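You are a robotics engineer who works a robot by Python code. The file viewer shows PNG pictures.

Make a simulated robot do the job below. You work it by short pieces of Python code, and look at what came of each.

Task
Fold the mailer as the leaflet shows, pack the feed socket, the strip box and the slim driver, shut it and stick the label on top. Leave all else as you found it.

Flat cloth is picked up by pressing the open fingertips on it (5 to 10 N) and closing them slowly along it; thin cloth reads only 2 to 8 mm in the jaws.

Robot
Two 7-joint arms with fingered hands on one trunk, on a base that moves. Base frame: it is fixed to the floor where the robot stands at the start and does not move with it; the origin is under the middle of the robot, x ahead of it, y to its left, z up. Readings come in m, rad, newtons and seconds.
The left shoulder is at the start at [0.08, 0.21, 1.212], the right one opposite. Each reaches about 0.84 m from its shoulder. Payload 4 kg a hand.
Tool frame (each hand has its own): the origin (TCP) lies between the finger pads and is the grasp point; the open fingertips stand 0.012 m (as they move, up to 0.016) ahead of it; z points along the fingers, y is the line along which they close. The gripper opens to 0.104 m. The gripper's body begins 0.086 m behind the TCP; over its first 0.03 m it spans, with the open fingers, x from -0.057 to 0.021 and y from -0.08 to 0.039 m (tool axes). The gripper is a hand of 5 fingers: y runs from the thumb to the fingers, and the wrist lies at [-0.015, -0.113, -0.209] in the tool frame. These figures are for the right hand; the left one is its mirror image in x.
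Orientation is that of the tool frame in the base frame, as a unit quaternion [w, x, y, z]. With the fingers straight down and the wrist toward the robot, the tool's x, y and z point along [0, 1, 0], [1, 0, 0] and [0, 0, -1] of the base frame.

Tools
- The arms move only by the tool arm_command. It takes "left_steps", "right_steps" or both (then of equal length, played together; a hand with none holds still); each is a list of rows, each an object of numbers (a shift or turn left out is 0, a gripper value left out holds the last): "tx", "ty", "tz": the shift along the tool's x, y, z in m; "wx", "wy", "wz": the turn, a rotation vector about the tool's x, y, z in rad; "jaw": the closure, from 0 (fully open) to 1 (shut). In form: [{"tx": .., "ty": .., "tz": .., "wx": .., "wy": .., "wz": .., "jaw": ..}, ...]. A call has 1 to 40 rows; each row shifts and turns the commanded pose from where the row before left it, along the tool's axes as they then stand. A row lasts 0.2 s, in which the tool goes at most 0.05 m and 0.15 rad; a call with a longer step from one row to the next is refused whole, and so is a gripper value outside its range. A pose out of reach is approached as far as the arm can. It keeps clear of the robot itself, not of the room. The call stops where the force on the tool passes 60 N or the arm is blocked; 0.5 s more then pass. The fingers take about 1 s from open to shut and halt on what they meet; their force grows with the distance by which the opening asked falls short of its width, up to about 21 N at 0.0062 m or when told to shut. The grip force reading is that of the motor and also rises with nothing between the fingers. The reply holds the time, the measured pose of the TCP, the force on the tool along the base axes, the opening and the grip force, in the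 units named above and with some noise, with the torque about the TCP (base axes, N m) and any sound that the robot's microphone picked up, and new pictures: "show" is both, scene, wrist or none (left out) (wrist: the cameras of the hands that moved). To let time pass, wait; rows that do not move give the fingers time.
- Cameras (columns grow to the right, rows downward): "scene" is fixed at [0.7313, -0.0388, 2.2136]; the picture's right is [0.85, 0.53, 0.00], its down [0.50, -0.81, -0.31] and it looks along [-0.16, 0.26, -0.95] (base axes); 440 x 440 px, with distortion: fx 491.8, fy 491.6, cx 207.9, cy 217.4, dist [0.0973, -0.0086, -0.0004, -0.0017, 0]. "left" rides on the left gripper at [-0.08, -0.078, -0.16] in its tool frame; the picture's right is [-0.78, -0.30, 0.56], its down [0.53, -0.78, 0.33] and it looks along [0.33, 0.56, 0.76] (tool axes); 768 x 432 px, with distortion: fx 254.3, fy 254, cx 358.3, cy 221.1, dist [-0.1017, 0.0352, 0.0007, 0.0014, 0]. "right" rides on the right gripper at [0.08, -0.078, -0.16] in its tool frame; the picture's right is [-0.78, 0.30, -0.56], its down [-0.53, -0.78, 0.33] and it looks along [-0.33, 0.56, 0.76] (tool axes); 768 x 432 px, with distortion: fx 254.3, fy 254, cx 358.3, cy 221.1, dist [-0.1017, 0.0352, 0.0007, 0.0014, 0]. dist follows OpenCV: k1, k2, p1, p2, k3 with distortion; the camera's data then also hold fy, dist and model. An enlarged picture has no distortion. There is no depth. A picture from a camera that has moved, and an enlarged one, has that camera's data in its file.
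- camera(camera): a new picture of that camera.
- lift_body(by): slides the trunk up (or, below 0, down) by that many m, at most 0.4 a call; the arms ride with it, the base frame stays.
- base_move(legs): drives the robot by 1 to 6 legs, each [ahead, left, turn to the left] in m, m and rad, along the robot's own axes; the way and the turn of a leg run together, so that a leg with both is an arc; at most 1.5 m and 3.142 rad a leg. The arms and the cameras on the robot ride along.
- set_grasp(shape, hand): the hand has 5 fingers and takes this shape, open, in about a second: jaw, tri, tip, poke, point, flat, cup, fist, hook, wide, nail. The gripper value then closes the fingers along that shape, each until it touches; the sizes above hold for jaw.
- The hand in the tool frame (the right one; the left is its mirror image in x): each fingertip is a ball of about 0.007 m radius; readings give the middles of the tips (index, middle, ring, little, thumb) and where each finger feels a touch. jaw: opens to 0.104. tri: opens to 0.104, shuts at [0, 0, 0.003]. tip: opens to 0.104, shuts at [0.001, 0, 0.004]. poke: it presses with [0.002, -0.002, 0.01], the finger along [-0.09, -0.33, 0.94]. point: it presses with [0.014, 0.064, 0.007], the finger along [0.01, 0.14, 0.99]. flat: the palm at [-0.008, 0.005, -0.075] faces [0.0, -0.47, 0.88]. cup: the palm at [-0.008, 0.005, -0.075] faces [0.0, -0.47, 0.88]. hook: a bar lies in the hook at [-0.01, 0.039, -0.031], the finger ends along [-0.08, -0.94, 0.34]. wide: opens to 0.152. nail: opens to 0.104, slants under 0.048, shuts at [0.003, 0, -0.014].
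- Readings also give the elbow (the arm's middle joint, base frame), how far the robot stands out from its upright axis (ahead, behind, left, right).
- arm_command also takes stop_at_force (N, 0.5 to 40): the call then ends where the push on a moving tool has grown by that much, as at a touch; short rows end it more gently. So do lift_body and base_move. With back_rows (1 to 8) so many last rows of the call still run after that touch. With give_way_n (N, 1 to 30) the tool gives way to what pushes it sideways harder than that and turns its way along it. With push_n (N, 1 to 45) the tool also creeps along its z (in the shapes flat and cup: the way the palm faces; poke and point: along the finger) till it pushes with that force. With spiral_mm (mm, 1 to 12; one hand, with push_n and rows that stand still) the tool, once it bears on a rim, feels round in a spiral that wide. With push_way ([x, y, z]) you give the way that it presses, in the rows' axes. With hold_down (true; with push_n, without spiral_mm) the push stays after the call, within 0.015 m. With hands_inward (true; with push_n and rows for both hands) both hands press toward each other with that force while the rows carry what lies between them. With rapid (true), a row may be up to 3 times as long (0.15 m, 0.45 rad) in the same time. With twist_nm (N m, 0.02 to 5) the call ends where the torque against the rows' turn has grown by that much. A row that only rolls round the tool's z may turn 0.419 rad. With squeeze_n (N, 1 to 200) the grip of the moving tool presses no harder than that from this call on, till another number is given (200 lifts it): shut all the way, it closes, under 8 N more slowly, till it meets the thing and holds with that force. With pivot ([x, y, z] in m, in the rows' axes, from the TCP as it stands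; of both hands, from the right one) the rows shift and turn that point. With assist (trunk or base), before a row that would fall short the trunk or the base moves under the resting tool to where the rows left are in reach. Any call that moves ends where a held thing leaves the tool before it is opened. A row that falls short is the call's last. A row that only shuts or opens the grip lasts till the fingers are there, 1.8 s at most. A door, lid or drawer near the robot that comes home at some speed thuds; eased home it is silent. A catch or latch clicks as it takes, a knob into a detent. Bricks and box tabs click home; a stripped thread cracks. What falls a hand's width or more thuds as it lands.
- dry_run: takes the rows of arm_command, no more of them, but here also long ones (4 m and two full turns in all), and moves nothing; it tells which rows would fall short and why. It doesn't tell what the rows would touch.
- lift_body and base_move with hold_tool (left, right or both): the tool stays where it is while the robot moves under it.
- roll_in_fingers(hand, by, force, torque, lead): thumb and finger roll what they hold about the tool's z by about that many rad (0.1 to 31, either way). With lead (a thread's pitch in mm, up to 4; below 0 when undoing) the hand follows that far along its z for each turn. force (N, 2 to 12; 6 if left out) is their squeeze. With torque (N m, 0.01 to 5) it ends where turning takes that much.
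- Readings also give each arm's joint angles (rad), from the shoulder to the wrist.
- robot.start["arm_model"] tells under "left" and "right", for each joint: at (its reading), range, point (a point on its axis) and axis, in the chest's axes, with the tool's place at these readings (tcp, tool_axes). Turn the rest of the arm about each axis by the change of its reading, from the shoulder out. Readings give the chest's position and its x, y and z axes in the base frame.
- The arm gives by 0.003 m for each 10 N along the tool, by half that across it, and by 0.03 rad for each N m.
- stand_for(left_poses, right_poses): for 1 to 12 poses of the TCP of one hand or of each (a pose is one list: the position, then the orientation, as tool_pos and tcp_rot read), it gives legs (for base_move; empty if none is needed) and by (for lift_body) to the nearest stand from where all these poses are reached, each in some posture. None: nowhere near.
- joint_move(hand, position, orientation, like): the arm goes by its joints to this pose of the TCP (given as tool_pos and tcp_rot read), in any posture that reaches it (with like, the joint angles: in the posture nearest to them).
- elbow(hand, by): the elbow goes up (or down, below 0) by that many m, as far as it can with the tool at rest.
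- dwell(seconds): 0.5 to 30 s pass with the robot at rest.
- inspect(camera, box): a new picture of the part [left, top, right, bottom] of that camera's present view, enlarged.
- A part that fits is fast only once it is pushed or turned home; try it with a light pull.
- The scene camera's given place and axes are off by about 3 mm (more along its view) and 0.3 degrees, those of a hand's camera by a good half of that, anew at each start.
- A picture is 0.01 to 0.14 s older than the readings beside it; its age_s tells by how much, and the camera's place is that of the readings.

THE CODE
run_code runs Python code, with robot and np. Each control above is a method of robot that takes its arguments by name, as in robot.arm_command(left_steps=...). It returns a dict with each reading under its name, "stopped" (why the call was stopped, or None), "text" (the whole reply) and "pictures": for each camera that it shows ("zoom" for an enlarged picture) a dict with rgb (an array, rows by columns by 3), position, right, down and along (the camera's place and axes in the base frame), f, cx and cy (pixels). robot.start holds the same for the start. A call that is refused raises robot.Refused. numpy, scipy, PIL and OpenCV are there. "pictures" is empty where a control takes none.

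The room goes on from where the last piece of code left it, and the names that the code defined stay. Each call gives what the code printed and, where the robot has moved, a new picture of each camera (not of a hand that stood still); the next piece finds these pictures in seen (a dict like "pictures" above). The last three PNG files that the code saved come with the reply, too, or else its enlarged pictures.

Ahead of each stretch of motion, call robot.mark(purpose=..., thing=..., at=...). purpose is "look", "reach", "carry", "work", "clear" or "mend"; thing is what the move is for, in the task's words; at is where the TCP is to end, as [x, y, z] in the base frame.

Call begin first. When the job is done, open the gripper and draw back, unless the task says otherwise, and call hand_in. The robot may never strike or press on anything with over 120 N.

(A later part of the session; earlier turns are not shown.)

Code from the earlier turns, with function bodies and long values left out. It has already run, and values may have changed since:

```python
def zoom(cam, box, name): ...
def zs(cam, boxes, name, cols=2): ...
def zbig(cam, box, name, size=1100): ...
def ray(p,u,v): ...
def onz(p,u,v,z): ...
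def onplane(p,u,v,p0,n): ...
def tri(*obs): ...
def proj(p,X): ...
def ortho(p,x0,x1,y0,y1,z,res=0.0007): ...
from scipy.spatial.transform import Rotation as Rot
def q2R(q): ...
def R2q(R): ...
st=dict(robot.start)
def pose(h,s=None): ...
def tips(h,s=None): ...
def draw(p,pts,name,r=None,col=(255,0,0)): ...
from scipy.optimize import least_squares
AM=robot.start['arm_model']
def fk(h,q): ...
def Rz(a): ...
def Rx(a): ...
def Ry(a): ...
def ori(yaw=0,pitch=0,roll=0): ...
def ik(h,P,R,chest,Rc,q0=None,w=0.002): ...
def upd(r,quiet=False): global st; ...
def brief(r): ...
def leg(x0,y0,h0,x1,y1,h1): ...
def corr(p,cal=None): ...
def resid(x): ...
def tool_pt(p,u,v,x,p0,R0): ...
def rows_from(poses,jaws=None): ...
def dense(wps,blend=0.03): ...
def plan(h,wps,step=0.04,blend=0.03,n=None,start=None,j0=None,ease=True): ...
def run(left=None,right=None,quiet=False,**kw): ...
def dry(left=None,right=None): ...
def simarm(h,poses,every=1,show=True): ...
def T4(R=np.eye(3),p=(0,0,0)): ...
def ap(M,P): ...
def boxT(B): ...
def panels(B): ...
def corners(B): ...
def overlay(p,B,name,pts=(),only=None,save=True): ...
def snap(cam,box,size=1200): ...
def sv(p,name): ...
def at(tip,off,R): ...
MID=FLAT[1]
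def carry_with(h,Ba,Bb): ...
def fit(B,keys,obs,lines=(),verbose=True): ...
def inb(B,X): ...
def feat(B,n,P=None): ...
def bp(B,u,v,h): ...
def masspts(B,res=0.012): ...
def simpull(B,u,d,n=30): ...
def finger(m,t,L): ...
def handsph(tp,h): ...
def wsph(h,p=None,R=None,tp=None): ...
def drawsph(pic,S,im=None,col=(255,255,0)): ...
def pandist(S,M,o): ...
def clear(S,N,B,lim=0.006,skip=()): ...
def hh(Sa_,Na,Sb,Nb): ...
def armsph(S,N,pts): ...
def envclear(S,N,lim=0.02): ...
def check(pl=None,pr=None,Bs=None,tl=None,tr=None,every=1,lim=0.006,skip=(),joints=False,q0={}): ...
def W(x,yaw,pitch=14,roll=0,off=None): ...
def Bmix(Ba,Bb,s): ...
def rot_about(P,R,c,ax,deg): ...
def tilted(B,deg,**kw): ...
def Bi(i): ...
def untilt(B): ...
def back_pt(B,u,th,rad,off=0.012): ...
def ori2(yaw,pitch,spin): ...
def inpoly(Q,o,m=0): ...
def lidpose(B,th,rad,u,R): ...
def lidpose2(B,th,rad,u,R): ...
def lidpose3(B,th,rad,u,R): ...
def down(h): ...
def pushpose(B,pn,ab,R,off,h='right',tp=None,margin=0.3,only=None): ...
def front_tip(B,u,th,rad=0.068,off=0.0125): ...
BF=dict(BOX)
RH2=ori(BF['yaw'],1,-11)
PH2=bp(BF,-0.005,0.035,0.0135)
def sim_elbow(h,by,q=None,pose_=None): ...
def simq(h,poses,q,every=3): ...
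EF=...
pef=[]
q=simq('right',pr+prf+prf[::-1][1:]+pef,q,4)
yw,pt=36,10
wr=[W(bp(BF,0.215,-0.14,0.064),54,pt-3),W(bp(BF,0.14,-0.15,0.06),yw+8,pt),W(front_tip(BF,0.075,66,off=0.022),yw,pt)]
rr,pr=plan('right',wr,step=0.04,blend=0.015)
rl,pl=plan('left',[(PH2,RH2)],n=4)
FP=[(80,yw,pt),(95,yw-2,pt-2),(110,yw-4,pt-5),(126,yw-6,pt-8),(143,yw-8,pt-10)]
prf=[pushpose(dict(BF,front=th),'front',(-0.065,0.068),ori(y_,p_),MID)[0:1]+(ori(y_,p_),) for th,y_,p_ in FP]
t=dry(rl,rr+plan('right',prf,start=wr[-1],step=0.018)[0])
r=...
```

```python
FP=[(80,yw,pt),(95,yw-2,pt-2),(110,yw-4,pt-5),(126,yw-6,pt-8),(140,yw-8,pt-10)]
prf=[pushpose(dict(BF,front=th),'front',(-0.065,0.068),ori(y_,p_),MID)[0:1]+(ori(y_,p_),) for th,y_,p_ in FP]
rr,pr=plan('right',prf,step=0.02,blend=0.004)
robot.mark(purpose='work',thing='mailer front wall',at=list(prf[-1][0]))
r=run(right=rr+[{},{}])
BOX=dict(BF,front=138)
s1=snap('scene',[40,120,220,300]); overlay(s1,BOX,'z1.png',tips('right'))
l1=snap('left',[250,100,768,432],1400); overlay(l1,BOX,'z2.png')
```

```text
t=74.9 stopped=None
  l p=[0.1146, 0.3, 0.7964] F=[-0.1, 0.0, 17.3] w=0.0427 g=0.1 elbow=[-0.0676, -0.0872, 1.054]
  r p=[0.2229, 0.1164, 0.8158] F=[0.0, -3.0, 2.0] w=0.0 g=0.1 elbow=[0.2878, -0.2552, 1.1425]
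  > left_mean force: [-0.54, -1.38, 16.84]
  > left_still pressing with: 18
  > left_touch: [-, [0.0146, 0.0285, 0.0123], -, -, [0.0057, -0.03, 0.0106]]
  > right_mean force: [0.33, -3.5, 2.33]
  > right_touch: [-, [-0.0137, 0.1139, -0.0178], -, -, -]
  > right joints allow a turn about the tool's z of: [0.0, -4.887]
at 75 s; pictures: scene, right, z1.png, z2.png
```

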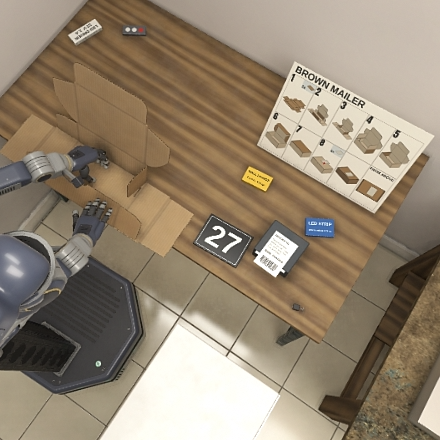

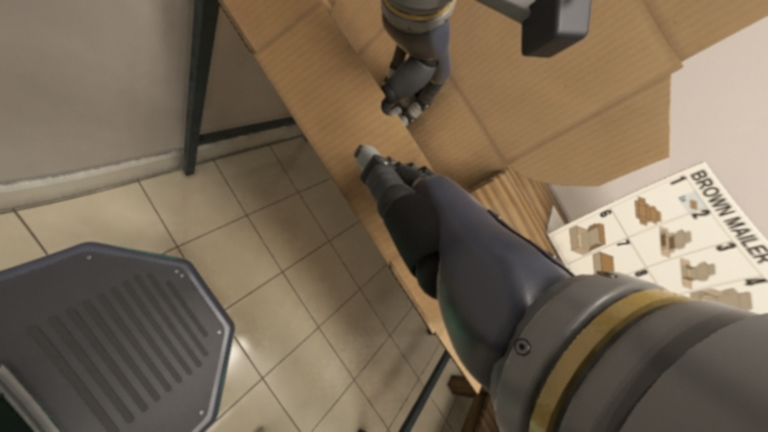

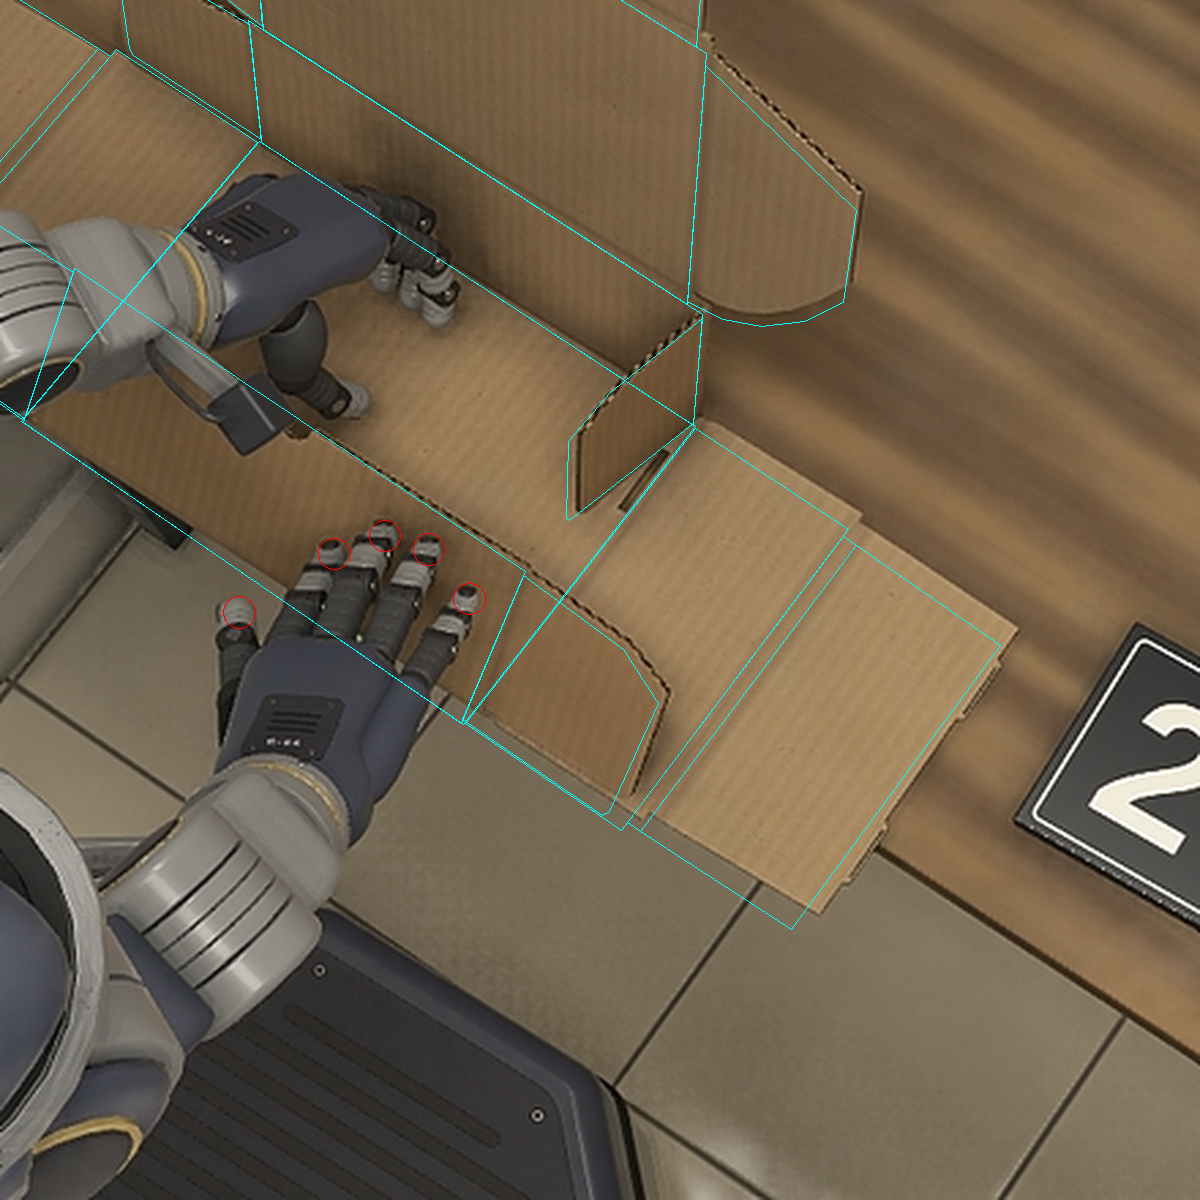

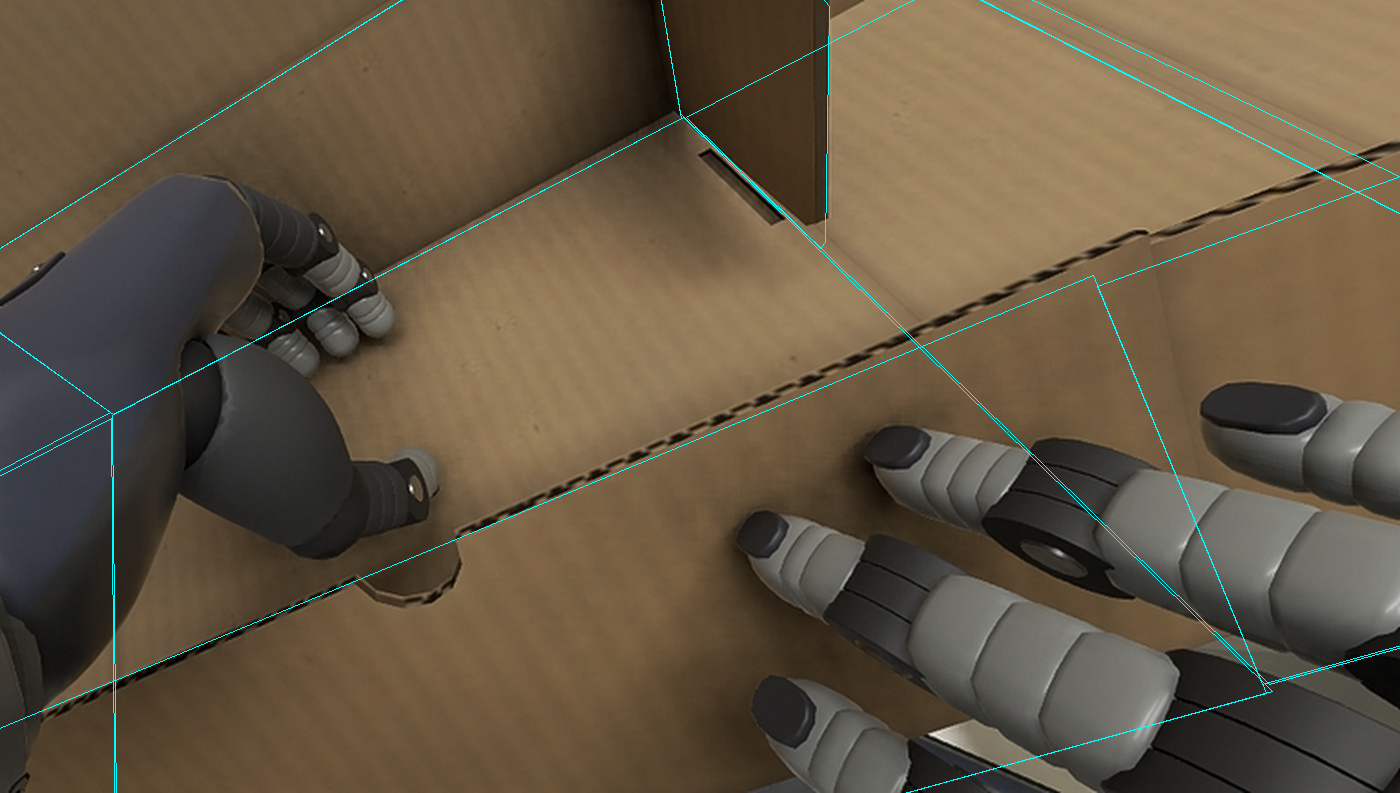

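```python
BOX=fit(dict(BOX),['x','y','yaw','front','back','eBR'],[(s1,'RtipFar',1017,628),(s1,'RtipNear',820,913),(s1,'RshFar',860,513),(s1,'slotRfar',645,482),(s1,'flapR.m',861,190),(s1,'earFR.m',669,690),(s1,'earBR.m',579,430),(s1,'LshFar',113,50),(l1,'slotRfar',743,187),(l1,'frontR.m',1146,233)],
 [(l1,'frontL.m','frontR.m',700,429),(l1,'frontL.m','frontR.m',200,648),(s1,'frontL.m','frontR.m',400,487)])
BF=dict(BOX,front=89); T=boxT(BF)[:3,:3]
EF=[(0,0.062,28,12),(22,0.062,38,12),(45,0.062,53,12),(68,0.062,70,12),(90,0.062,86,12),(118,0.064,100,12),(143,0.072,108,12)]
pef=[]
for ps,lev,y_,p_ in EF:
    R=ori(y_,p_); p,n,Q=pushpose(dict(BF,eFR=ps),'eFR',(0.03,lev),R,MID); pef.append((p,R)); print(ps,n,Q)
wr=[prf[3],prf[2],prf[1],(prf[0][0]+T@np.array([0.005,-0.008,0]),prf[0][1]),(pef[0][0]+T@np.array([-0.02,-0.028,0.008]),pef[0][1]),(pef[0][0]+T@np.array([0,-0.016,0]),pef[0][1])]
rr,pr=plan('right',wr,step=0.035,blend=0.01); print(len(rr))
t=dry(None,rr)
if 'every row' in t:
    robot.mark(purpose='reach',thing='mailer front right ear',at=list(wr[-1][0]))
    r=run(right=rr); print(r['right_joint angles'])
    BOX=dict(BF)
    s1=snap('scene',[40,120,220,300]); overlay(s1,BOX,'z1.png',tips('right'))
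    l1=snap('left',[250,100,768,432],1400); overlay(l1,BOX,'z2.png')
    g=snap('right',[150,0,620,300],1400); overlay(g,BOX,'z3.png',tips('left'))
```

```text
{'x': 0.1211, 'y': 0.2662, 'yaw': -0.984, 'front': 132.8469, 'back': 74.4898, 'eBR': 99.8563} res mm [-0.1 -1.6 -1.4 -0.   1.1  0.2 -0.2 -1.   2.6  0.9  0.5  3.  -0.2  0.2  0.9  1.3 -2.  -0.7 -1.4  1.   0.9  1.8 -0.1]
0 midtip [0.03  0.062]
22 midtip [0.03  0.062]
45 midtip [0.03  0.062]
68 midtip [0.03  0.062]
90 midtip [0.03  0.062]
118 midtip [0.03  0.064]
143 idxtip [0.0283 0.0469]
7
every row is in reach
t=76.8 stopped=None
  l p=[0.1161, 0.3011, 0.7961] F=[-1.8, 0.6, 18.1] w=0.044 g=3.8 elbow=[-0.0705, -0.0866, 1.0521]
  r p=[0.3489, 0.0549, 0.7701] F=[-0.3, -0.1, 0.0] w=0.0 g=0.0 elbow=[0.5789, -0.1933, 1.1906]
  > left_still pressing with: 18
  > left_touch: [-, [0.0157, 0.0266, 0.0113], -, -, [0.0062, -0.0323, 0.0107]]
  > right joints allow a turn about the tool's z of: [1.571, -1.047]
[-0.988, -0.925, 0.079, 1.532, 1.061, 0.335, -0.674]
at 77 s; pictures: scene, right, z1.png, z2.png, z3.png
```

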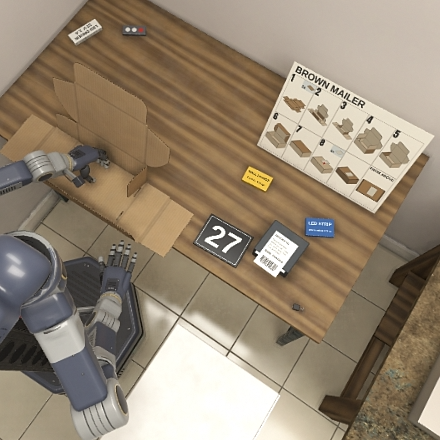

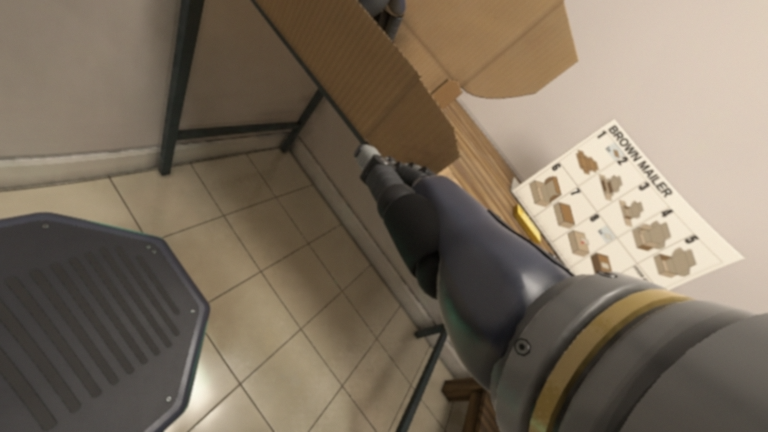

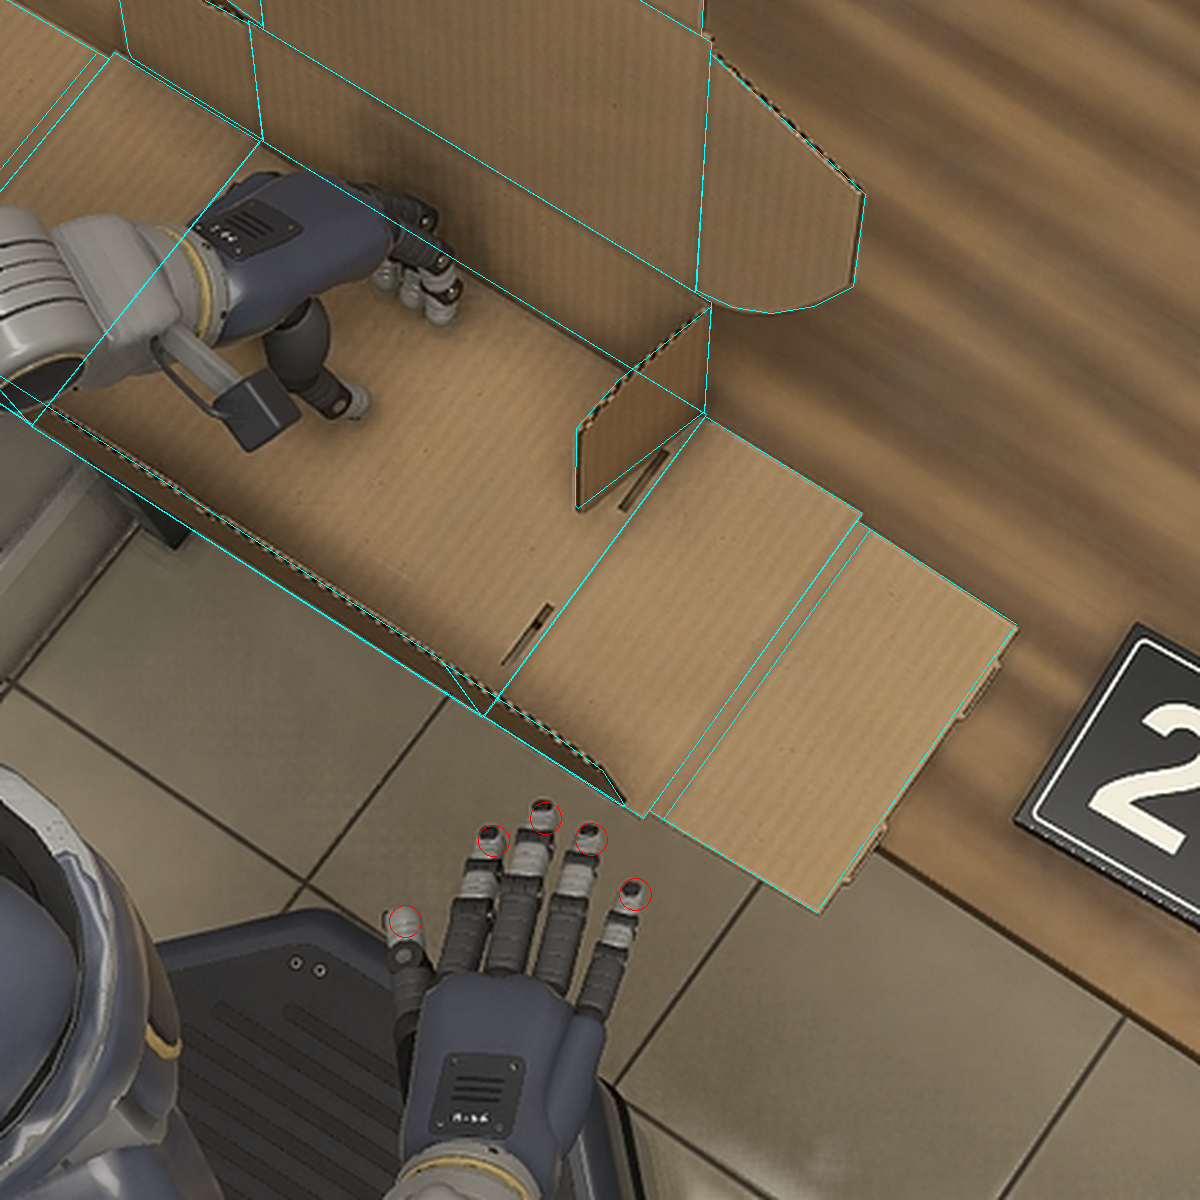

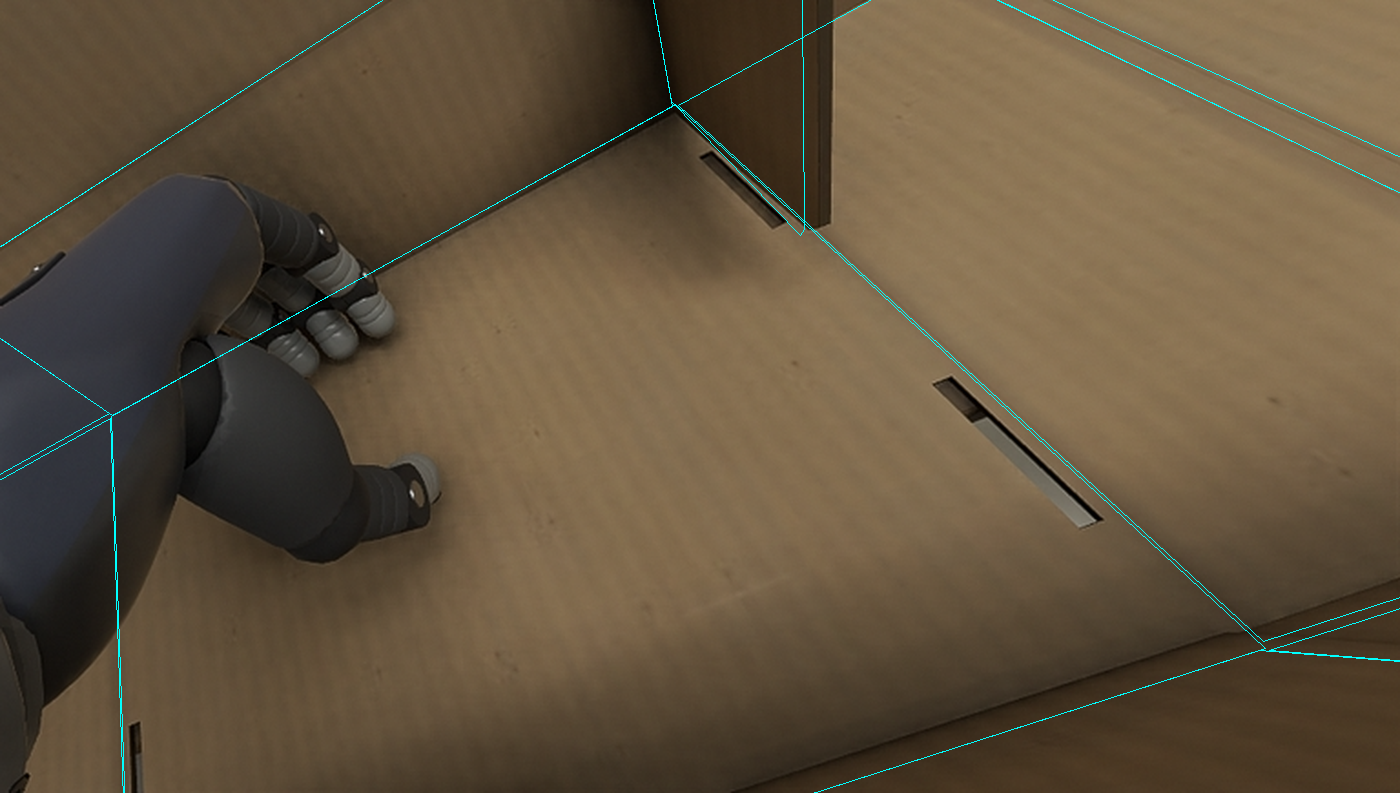

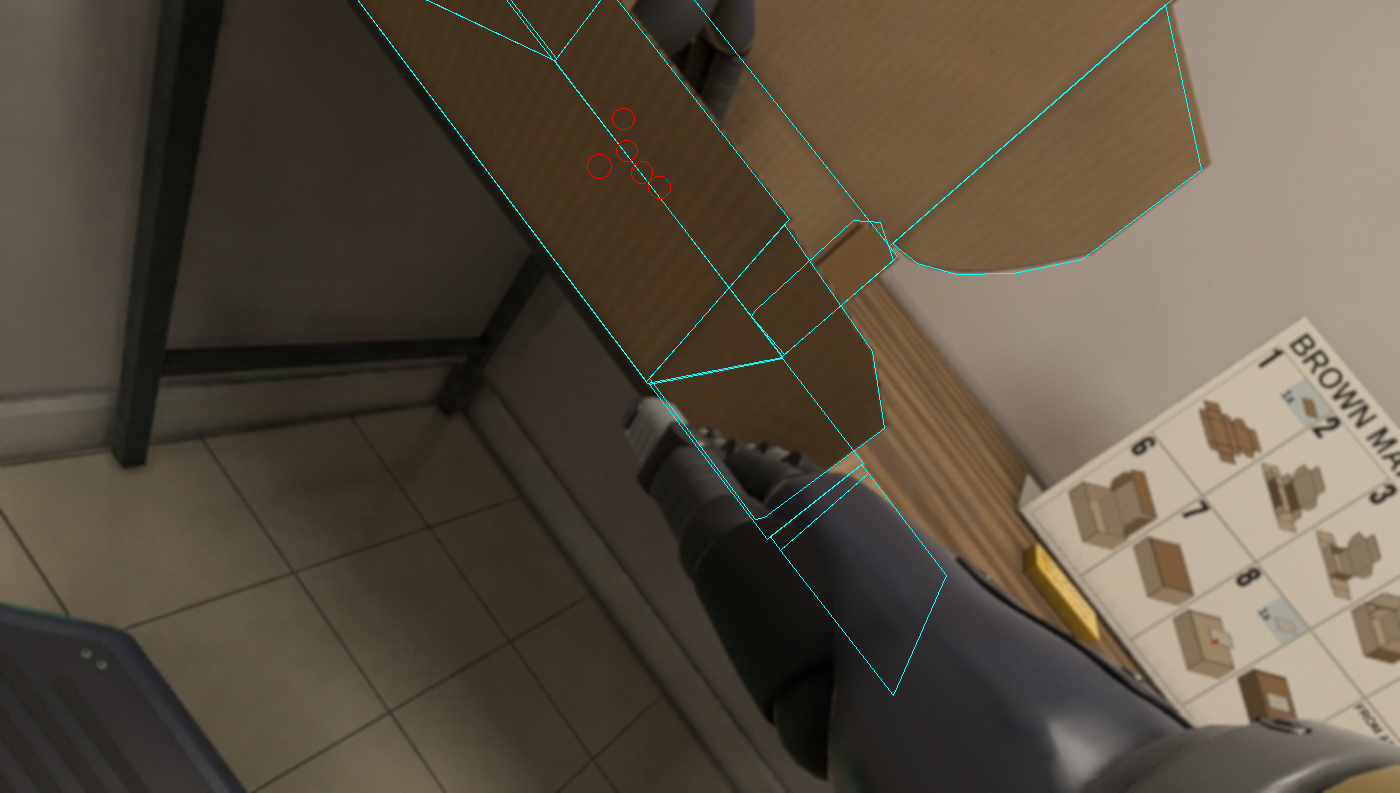

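```python
rr,pr=plan('right',pef,step=0.024,blend=0.004); print(len(rr))
a=simarm('right',pr,3)
t=dry(None,rr)
```

```text
23
0 err 0.0000 [-0.98 -0.92  0.08  1.53  1.06  0.32 -0.68] elb [ 0.58 -0.2   1.18] wr [ 0.43 -0.07  0.95]
3 err 0.0000 [-1.21 -0.92  0.2   1.5   1.05  0.3  -0.56] elb [ 0.6  -0.15  1.19] wr [ 0.46 -0.03  0.95]
6 err 0.0000 [-1.63 -1.    0.28  1.43  0.99  0.38 -0.31] elb [ 0.63 -0.05  1.21] wr [0.49 0.03 0.95]
9 err 0.0000 [-1.85 -1.05  0.36  1.33  0.63  0.43  0.1 ] elb [0.63 0.01 1.22] wr [0.51 0.08 0.95]
12 err 0.0000 [-1.85 -0.98  0.6   1.2  -0.25  0.53  0.76] elb [0.62 0.   1.2 ] wr [0.52 0.14 0.95]
15 err 0.0000 [-1.85 -0.81  0.98  1.05 -0.95  0.84  1.1 ] elb [ 0.59 -0.01  1.15] wr [0.52 0.2  0.95]
18 err 0.0151 [-1.85 -0.48  1.57  1.01 -1.69  1.24  1.15] elb [ 0.51 -0.04  1.09] wr [0.5  0.23 0.96]
21 err 0.0437 [-1.85 -0.42  1.57  1.1  -1.81  1.26  1.11] elb [ 0.49 -0.04  1.08] wr [0.46 0.23 0.97]
23 err 0.0516 [-1.85 -0.39  1.57  1.13 -1.86  1.26  1.1 ] elb [ 0.48 -0.05  1.07] wr [0.45 0.23 0.97]
right hand would fall short: row 17, 18, 19, 20, 21, 22, 23 (row 17: joint 1 at its end (1 is at the shoulder); short by 0.004 m and 0.035 rad; another posture of the arm reaches the last pose; with assist the robot looks for a place from which the rows are in reach)
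at 77 s; pictures: scene
```

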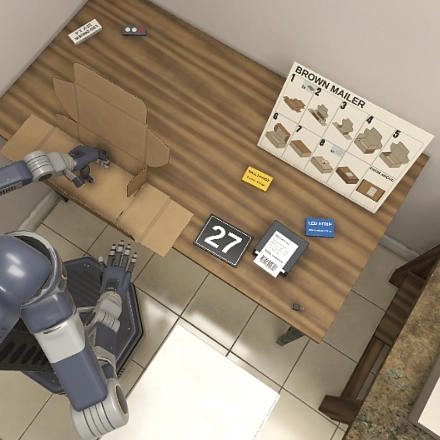

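```python
for by in (-0.02,-0.04,-0.06):
    q=sim_elbow('right',by); q=simq('right',pr,q,6)
```

```text
elbow -> [-0.3  -0.85  0.21  1.53 -1.16  0.37  1.04] [ 0.439 -0.287  1.167]
0 err 0.000 [-0.31 -0.84  0.2   1.53 -1.16  0.36  1.05] elb [ 0.44 -0.28  1.17] wr [ 0.43 -0.07  0.95]
6 err 0.000 [-0.84 -0.73  0.54  1.43 -1.3   0.52  1.3 ] elb [ 0.52 -0.21  1.14] wr [0.49 0.03 0.95]
12 err 0.000 [-1.41 -0.65  0.98  1.2  -1.33  0.86  1.26] elb [ 0.56 -0.1   1.12] wr [0.52 0.14 0.95]
17 err 0.005 [-1.85 -0.49  1.56  0.98 -1.64  1.23  1.16] elb [ 0.51 -0.04  1.09] wr [0.51 0.23 0.95]
18 err 0.015 [-1.85 -0.48  1.57  1.01 -1.69  1.24  1.15] elb [ 0.51 -0.04  1.09] wr [0.5  0.23 0.96]
19 err 0.026 [-1.85 -0.46  1.57  1.04 -1.73  1.24  1.13] elb [ 0.5  -0.04  1.08] wr [0.49 0.23 0.96]
20 err 0.036 [-1.85 -0.44  1.57  1.07 -1.77  1.25  1.12] elb [ 0.5  -0.04  1.08] wr [0.47 0.24 0.97]
21 err 0.044 [-1.85 -0.42  1.57  1.1  -1.81  1.26  1.11] elb [ 0.49 -0.04  1.08] wr [0.46 0.23 0.97]
22 err 0.049 [-1.85 -0.4   1.57  1.12 -1.85  1.26  1.1 ] elb [ 0.49 -0.05  1.08] wr [0.45 0.23 0.97]
23 err 0.052 [-1.85 -0.39  1.57  1.13 -1.86  1.26  1.1 ] elb [ 0.48 -0.05  1.07] wr [0.45 0.23 0.97]
elbow -> [ 0.21 -0.76  0.25  1.53 -1.66  0.75  1.15] [ 0.321 -0.274  1.147]
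0 err 0.000 [ 0.21 -0.75  0.24  1.53 -1.66  0.74  1.16] elb [ 0.32 -0.27  1.15] wr [ 0.43 -0.07  0.95]
6 err 0.000 [-0.05 -0.47  0.46  1.43 -1.89  1.02  1.29] elb [ 0.37 -0.21  1.09] wr [0.49 0.03 0.95]
12 err 0.000 [-0.19 -0.05  0.79  1.2  -2.28  1.48  1.1 ] elb [ 0.36 -0.09  1.05] wr [0.52 0.14 0.95]
18 err 0.000 [-0.05  0.31  0.71  0.89 -2.68  1.67  0.86] elb [0.35 0.02 1.06] wr [0.5  0.26 0.95]
23 err 0.000 [-0.09  0.44  0.61  0.7  -2.77  1.67  0.79] elb [0.35 0.05 1.07] wr [0.44 0.31 0.95]
elbow -> [ 0.83 -0.66  0.21  1.53 -2.02  1.15  1.02] [ 0.22  -0.191  1.128]
0 err 0.000 [ 0.84 -0.66  0.19  1.53 -2.02  1.14  1.02] elb [ 0.22 -0.19  1.13] wr [ 0.43 -0.07  0.95]
6 err 0.000 [ 0.7  -0.37  0.14  1.43 -2.19  1.3   1.13] elb [ 0.29 -0.15  1.08] wr [0.49 0.03 0.95]
12 err 0.000 [ 0.58 -0.03  0.08  1.2  -2.33  1.51  1.08] elb [ 0.35 -0.08  1.05] wr [0.52 0.14 0.95]
18 err 0.000 [ 0.43  0.26 -0.06  0.89 -2.37  1.59  0.98] elb [ 0.39 -0.01  1.06] wr [0.5  0.26 0.95]
23 err 0.000 [ 0.27  0.41 -0.14  0.7  -2.35  1.58  0.92] elb [0.4  0.04 1.07] wr [0.44 0.31 0.95]
at 77 s; pictures: none, as the robot has not moved
```

```python
qn=np.array(st['right_joint angles']); ch=np.array(st['chest position']); Rc=np.array(st['chest axes']).T
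Pt,Rt=pef[0][0]+T@np.array([0,-0.012,0]),pef[0][1]
for seed in ([0.1,-0.78,0.25,1.53,1.5,-0.7,-1.99],[0.35,-0.75,0.25,1.53,1.4,-0.85,-1.99]):
    q1,e,pts=ik('right',Pt,Rt,ch,Rc,seed); print(q1.round(2),e,pts[3])
    for s in np.linspace(0,1,6):
        p,R,pts=fk('right',qn*(1-s)+q1*s); print('   ',inb(BF,Rc@(p+R@MID)+ch).round(3),(Rc@pts[3]+ch).round(2),(Rc@pts[5]+ch).round(2))
    simq('right',pr,q1,6)
```

```text
[ 0.14 -0.76  0.23  1.53  1.54 -0.68 -1.98] 1.9394470084069213e-06 [ 0.3375 -0.2772  1.1475]
    [ 0.195 -0.117  0.03 ] [ 0.58 -0.2   1.19] [ 0.44 -0.08  0.95]
    [ 0.208 -0.127 -0.001] [ 0.54 -0.24  1.18] [ 0.43 -0.07  0.95]
    [ 0.209 -0.136 -0.019] [ 0.49 -0.27  1.17] [ 0.42 -0.07  0.95]
    [ 0.201 -0.138 -0.019] [ 0.44 -0.28  1.16] [ 0.42 -0.07  0.95]
    [ 0.193 -0.129 -0.002] [ 0.39 -0.29  1.15] [ 0.43 -0.07  0.95]
    [ 0.193 -0.111  0.03 ] [ 0.34 -0.28  1.15] [ 0.43 -0.07  0.95]
0 err 0.000 [ 0.13 -0.77  0.24  1.53  1.53 -0.68 -1.98] elb [ 0.34 -0.28  1.15] wr [ 0.43 -0.07  0.95]
6 err 0.000 [-0.16 -0.5   0.49  1.43  1.31 -0.97 -1.84] elb [ 0.39 -0.22  1.1 ] wr [0.49 0.03 0.95]
12 err 0.000 [-0.34 -0.06  0.93  1.2   0.88 -1.47 -2.03] elb [ 0.37 -0.09  1.05] wr [0.52 0.14 0.95]
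18 err 0.000 [-0.12  0.33  0.83  0.89  0.4  -1.68 -2.31] elb [0.34 0.02 1.06] wr [0.5  0.26 0.95]
23 err 0.000 [-0.14  0.46  0.73  0.7   0.29 -1.68 -2.37] elb [0.34 0.06 1.08] wr [0.44 0.31 0.95]
[ 0.35 -0.72  0.23  1.53  1.4  -0.83 -2.01] 9.506304536566216e-07 [ 0.2939 -0.2583  1.1401]
    [ 0.195 -0.117  0.03 ] [ 0.58 -0.2   1.19] [ 0.44 -0.08  0.95]
    [ 0.206 -0.129 -0.004] [ 0.53 -0.24  1.18] [ 0.43 -0.08  0.95]
    [ 0.205 -0.139 -0.022] [ 0.47 -0.27  1.17] [ 0.42 -0.07  0.95]
    [ 0.197 -0.14  -0.022] [ 0.41 -0.29  1.16] [ 0.42 -0.07  0.95]
    [ 0.19  -0.129 -0.004] [ 0.35 -0.28  1.15] [ 0.43 -0.07  0.95]
    [ 0.193 -0.111  0.03 ] [ 0.29 -0.26  1.14] [ 0.43 -0.07  0.95]
0 err 0.000 [ 0.35 -0.73  0.24  1.53  1.39 -0.83 -2.  ] elb [ 0.29 -0.26  1.14] wr [ 0.43 -0.07  0.95]
6 err 0.000 [ 0.13 -0.43  0.4   1.43  1.17 -1.1  -1.89] elb [ 0.35 -0.2   1.09] wr [0.49 0.03 0.95]
12 err 0.000 [ 0.03 -0.04  0.6   1.2   0.84 -1.49 -2.05] elb [ 0.36 -0.09  1.05] wr [0.52 0.14 0.95]
18 err 0.000 [ 0.06  0.28  0.51  0.89  0.55 -1.65 -2.25] elb [0.36 0.01 1.06] wr [0.5  0.26 0.95]
23 err 0.000 [-0.01  0.42  0.42  0.7   0.48 -1.65 -2.31] elb [0.36 0.05 1.07] wr [0.44 0.31 0.95]
at 77 s; pictures: none, as the robot has not moved
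```

```python
robot.mark(purpose='reach',thing='mailer front right ear',at=list(Pt))
try:
    r=upd(robot.joint_move(hand='right',position=[float(x) for x in Pt],orientation=R2q(Rt),like=[0.14,-0.76,0.23,1.53,1.54,-0.68,-1.98])); print(r['right_joint angles'], inb(BF,tips('right'))[1])
    rr,pr=plan('right',pef,step=0.026,blend=0.004); print(len(rr))
    t=dry(None,rr)
    if 'every row' in t:
        robot.mark(purpose='work',thing='mailer front right ear',at=list(pef[-1][0]))
        r=run(right=rr+[{},{}]); print(r['right_joint angles'])
        BOX=dict(BF,eFR=140,front=85)
        s1=snap('scene',[40,120,220,300]); overlay(s1,BOX,'z1.png',tips('right'))
        l1=snap('left',[350,0,768,432],1400); overlay(l1,BOX,'z2.png')
except robot.Refused as e: print('refused',e)
```

```text
t=79.3 stopped=None
  l p=[0.1146, 0.3013, 0.7959] F=[-1.7, 1.8, 17.6] w=0.0397 g=0.5 elbow=[-0.0626, -0.0854, 1.0536]
  r p=[0.3468, 0.058, 0.771] F=[0.8, 0.5, 0.3] w=0.0 g=0.1 elbow=[0.3374, -0.2753, 1.1516]
  > left_still pressing with: 18
  > left_touch: [-, [0.0144, 0.026, 0.0109], [0.0315, 0.0264, 0.0073], -, [0.0046, -0.025, 0.0098]]
[0.133, -0.766, 0.237, 1.527, 1.548, -0.684, -1.993] [ 0.1907 -0.1122  0.0298]
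21
every row is in reach
t=84.4 stopped=None
  l p=[0.114, 0.3012, 0.7964] F=[-2.2, 0.5, 19.1] w=0.0397 g=0.5 elbow=[-0.0664, -0.0838, 1.054]
  r p=[0.3, 0.2499, 0.7711] F=[1.1, 0.3, 0.4] w=0.0 g=0.0 elbow=[0.3298, 0.0656, 1.0809]
  > left_mean force: [-2.06, 0.57, 18.79]
  > left_still pressing with: 18
  > left_touch: [-, [0.0153, 0.0251, 0.011], [0.0308, 0.026, 0.0074], -, [0.0049, -0.026, 0.0105]]
  > right_mean force: [1.93, 0.95, 0.39]
  > right_touch: [[0.0161, 0.1023, -0.022], -, -, -, -]
  > right joints allow a turn about the tool's z of: [5.061, -0.873]
[-0.188, 0.48, 0.876, 0.703, 0.194, -1.693, -2.416]
at 85 s; pictures: scene, right, left, z1.png, z2.png
```

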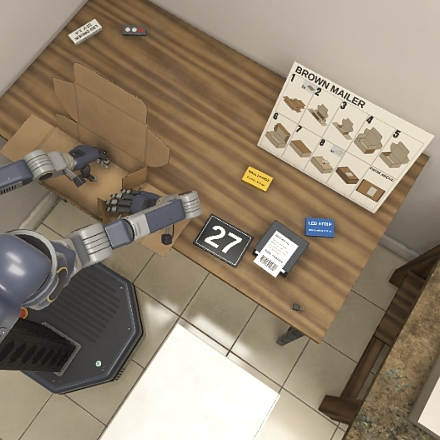

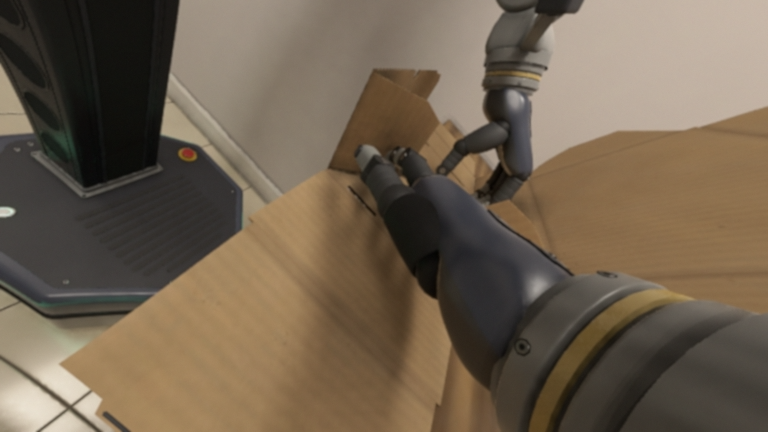

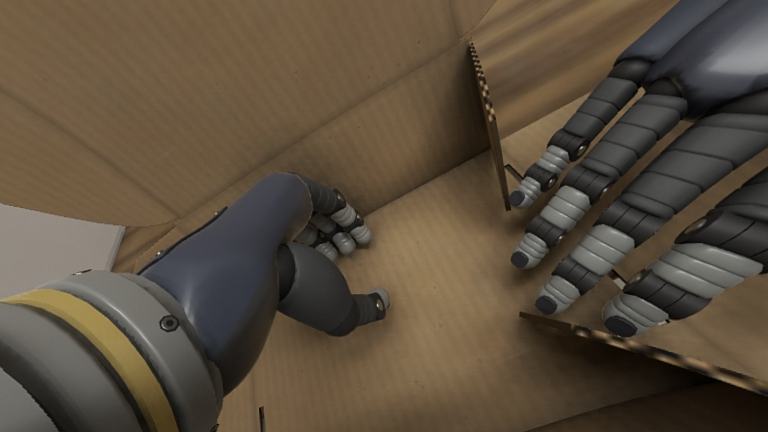

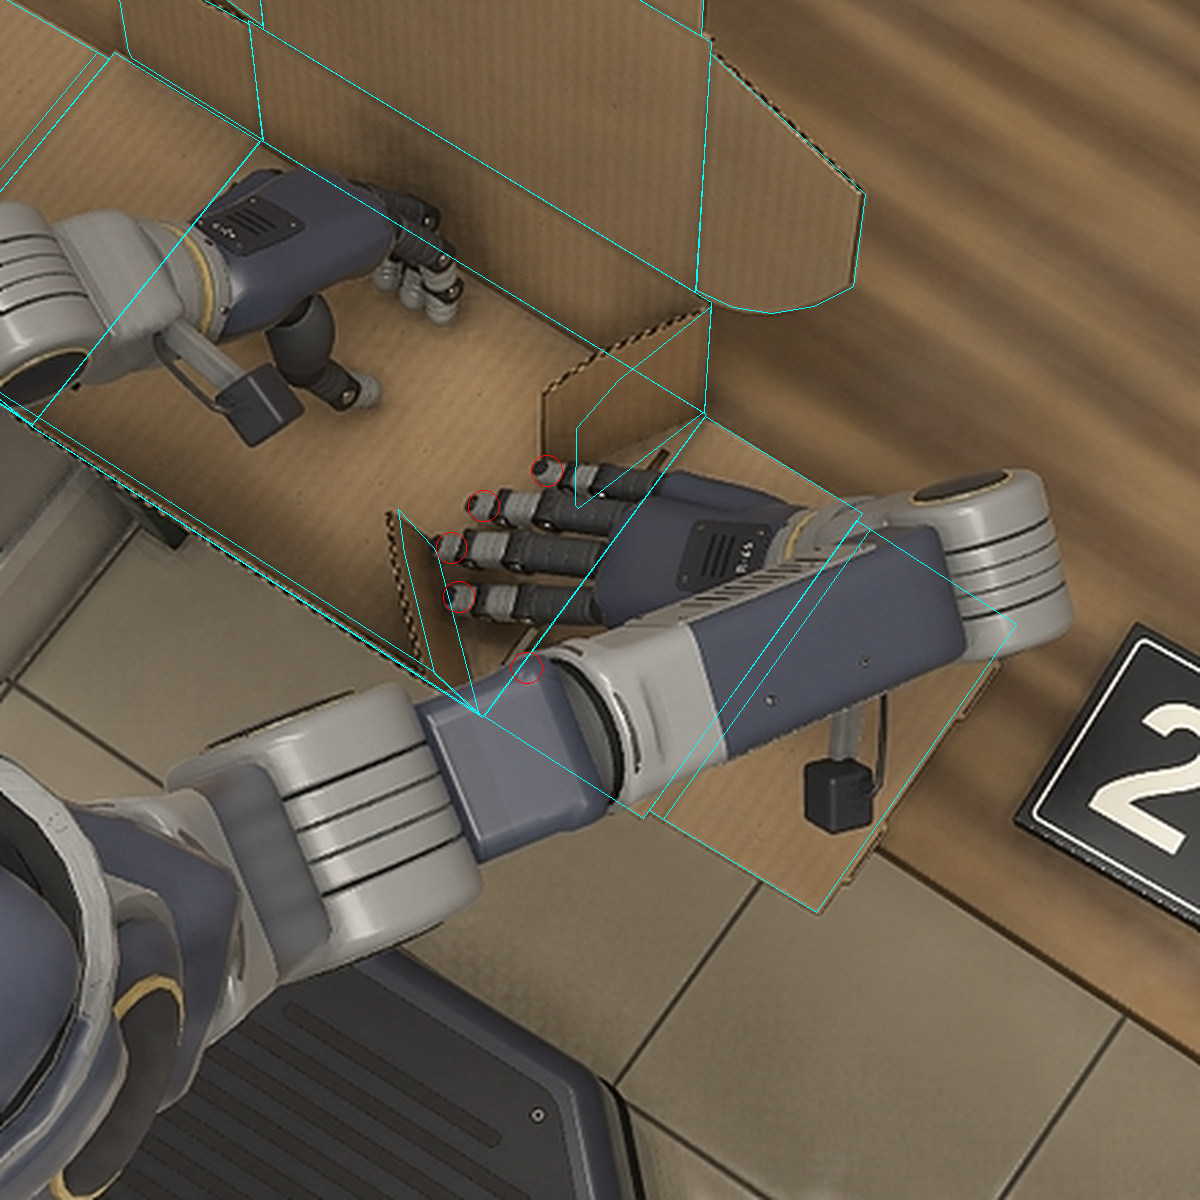

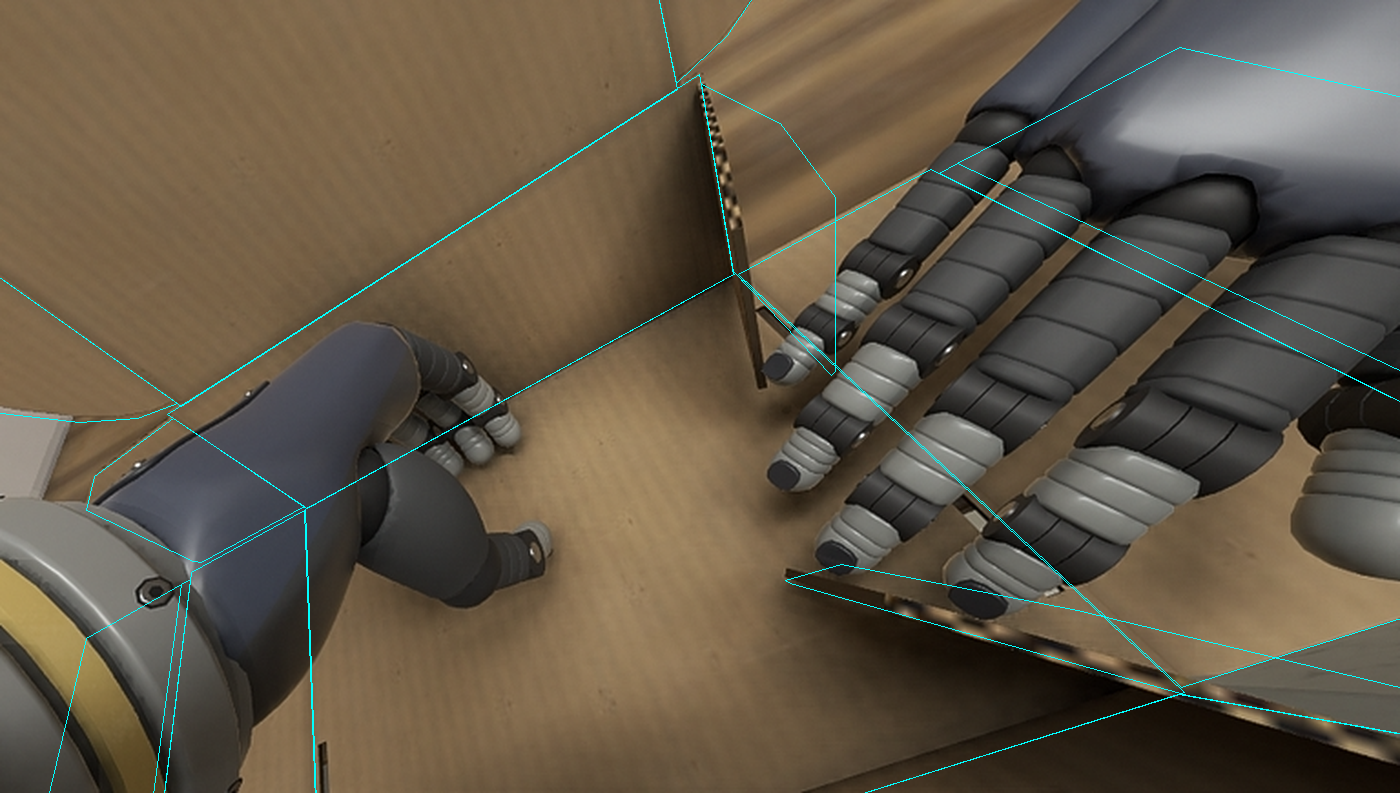

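```python
p=robot.camera(camera='scene')['pictures']['scene']
sv(p,'sc.png')
z=snap('scene',[40,130,260,350],1100)
overlay(z,BOX,'ov.png')
print(st['text'])
```

```text
clock: 0.0
left_tool_pos: [0.3605, 0.2766, 0.9706]
left_tcp_rot: [-0.001, 0.707, 0.707, -0.001]
left_wrist_force: [-0.9, 0.4, -0.2]
left_wrist_torque: [-0.03, 0.01, 0.01]
left_gripper_width: 0.1035
left_gripper_force: 0.1
left_shape: jaw
left_fingertips: [[-0.0061, 0.0582, 0.0032], [0.0105, 0.059, 0.0039], [0.0284, 0.06, 0.0002], [0.0426, 0.0568, -0.0182], [0.0005, -0.0594, 0.0027]]
left_joint angles: [0.284, 0.222, 0.176, 2.375, 0.26, -1.991, -0.288]
left_elbow: [0.1254, 0.2179, 0.9159]
right_tool_pos: [0.5049, -0.0662, 0.9441]
right_tcp_rot: [0.001, 0.707, 0.707, -0.001]
right_wrist_force: [-1.0, 0.2, -0.1]
right_wrist_torque: [0.0, -0.01, -0.02]
right_gripper_width: 0.1036
right_gripper_force: 0.1
right_shape: jaw
right_fingertips: [[0.0052, 0.0587, 0.0035], [-0.0111, 0.0587, 0.0044], [-0.0278, 0.0594, 0.0003], [-0.0427, 0.0572, -0.0194], [0.0004, -0.059, 0.0026]]
right_joint angles: [-0.209, 0.506, -0.229, 1.808, -0.154, -1.709, 0.375]
right_elbow: [0.2089, -0.1867, 0.9401]
trunk travel left (down, up): [-0.587, 0.253]
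robot x, y, heading: [-0.0003, -0.0, -0.003]
stands out: [0.581, 0.27, 0.338, 0.286]
chest position: [0.0033, 0.001, 1.2116]
chest axes: [[1.0, 0.0, -0.002], [0.0, 1.0, -0.0005], [0.002, 0.0005, 1.0]]
at 85 s; pictures: sc.png, ov.png
```

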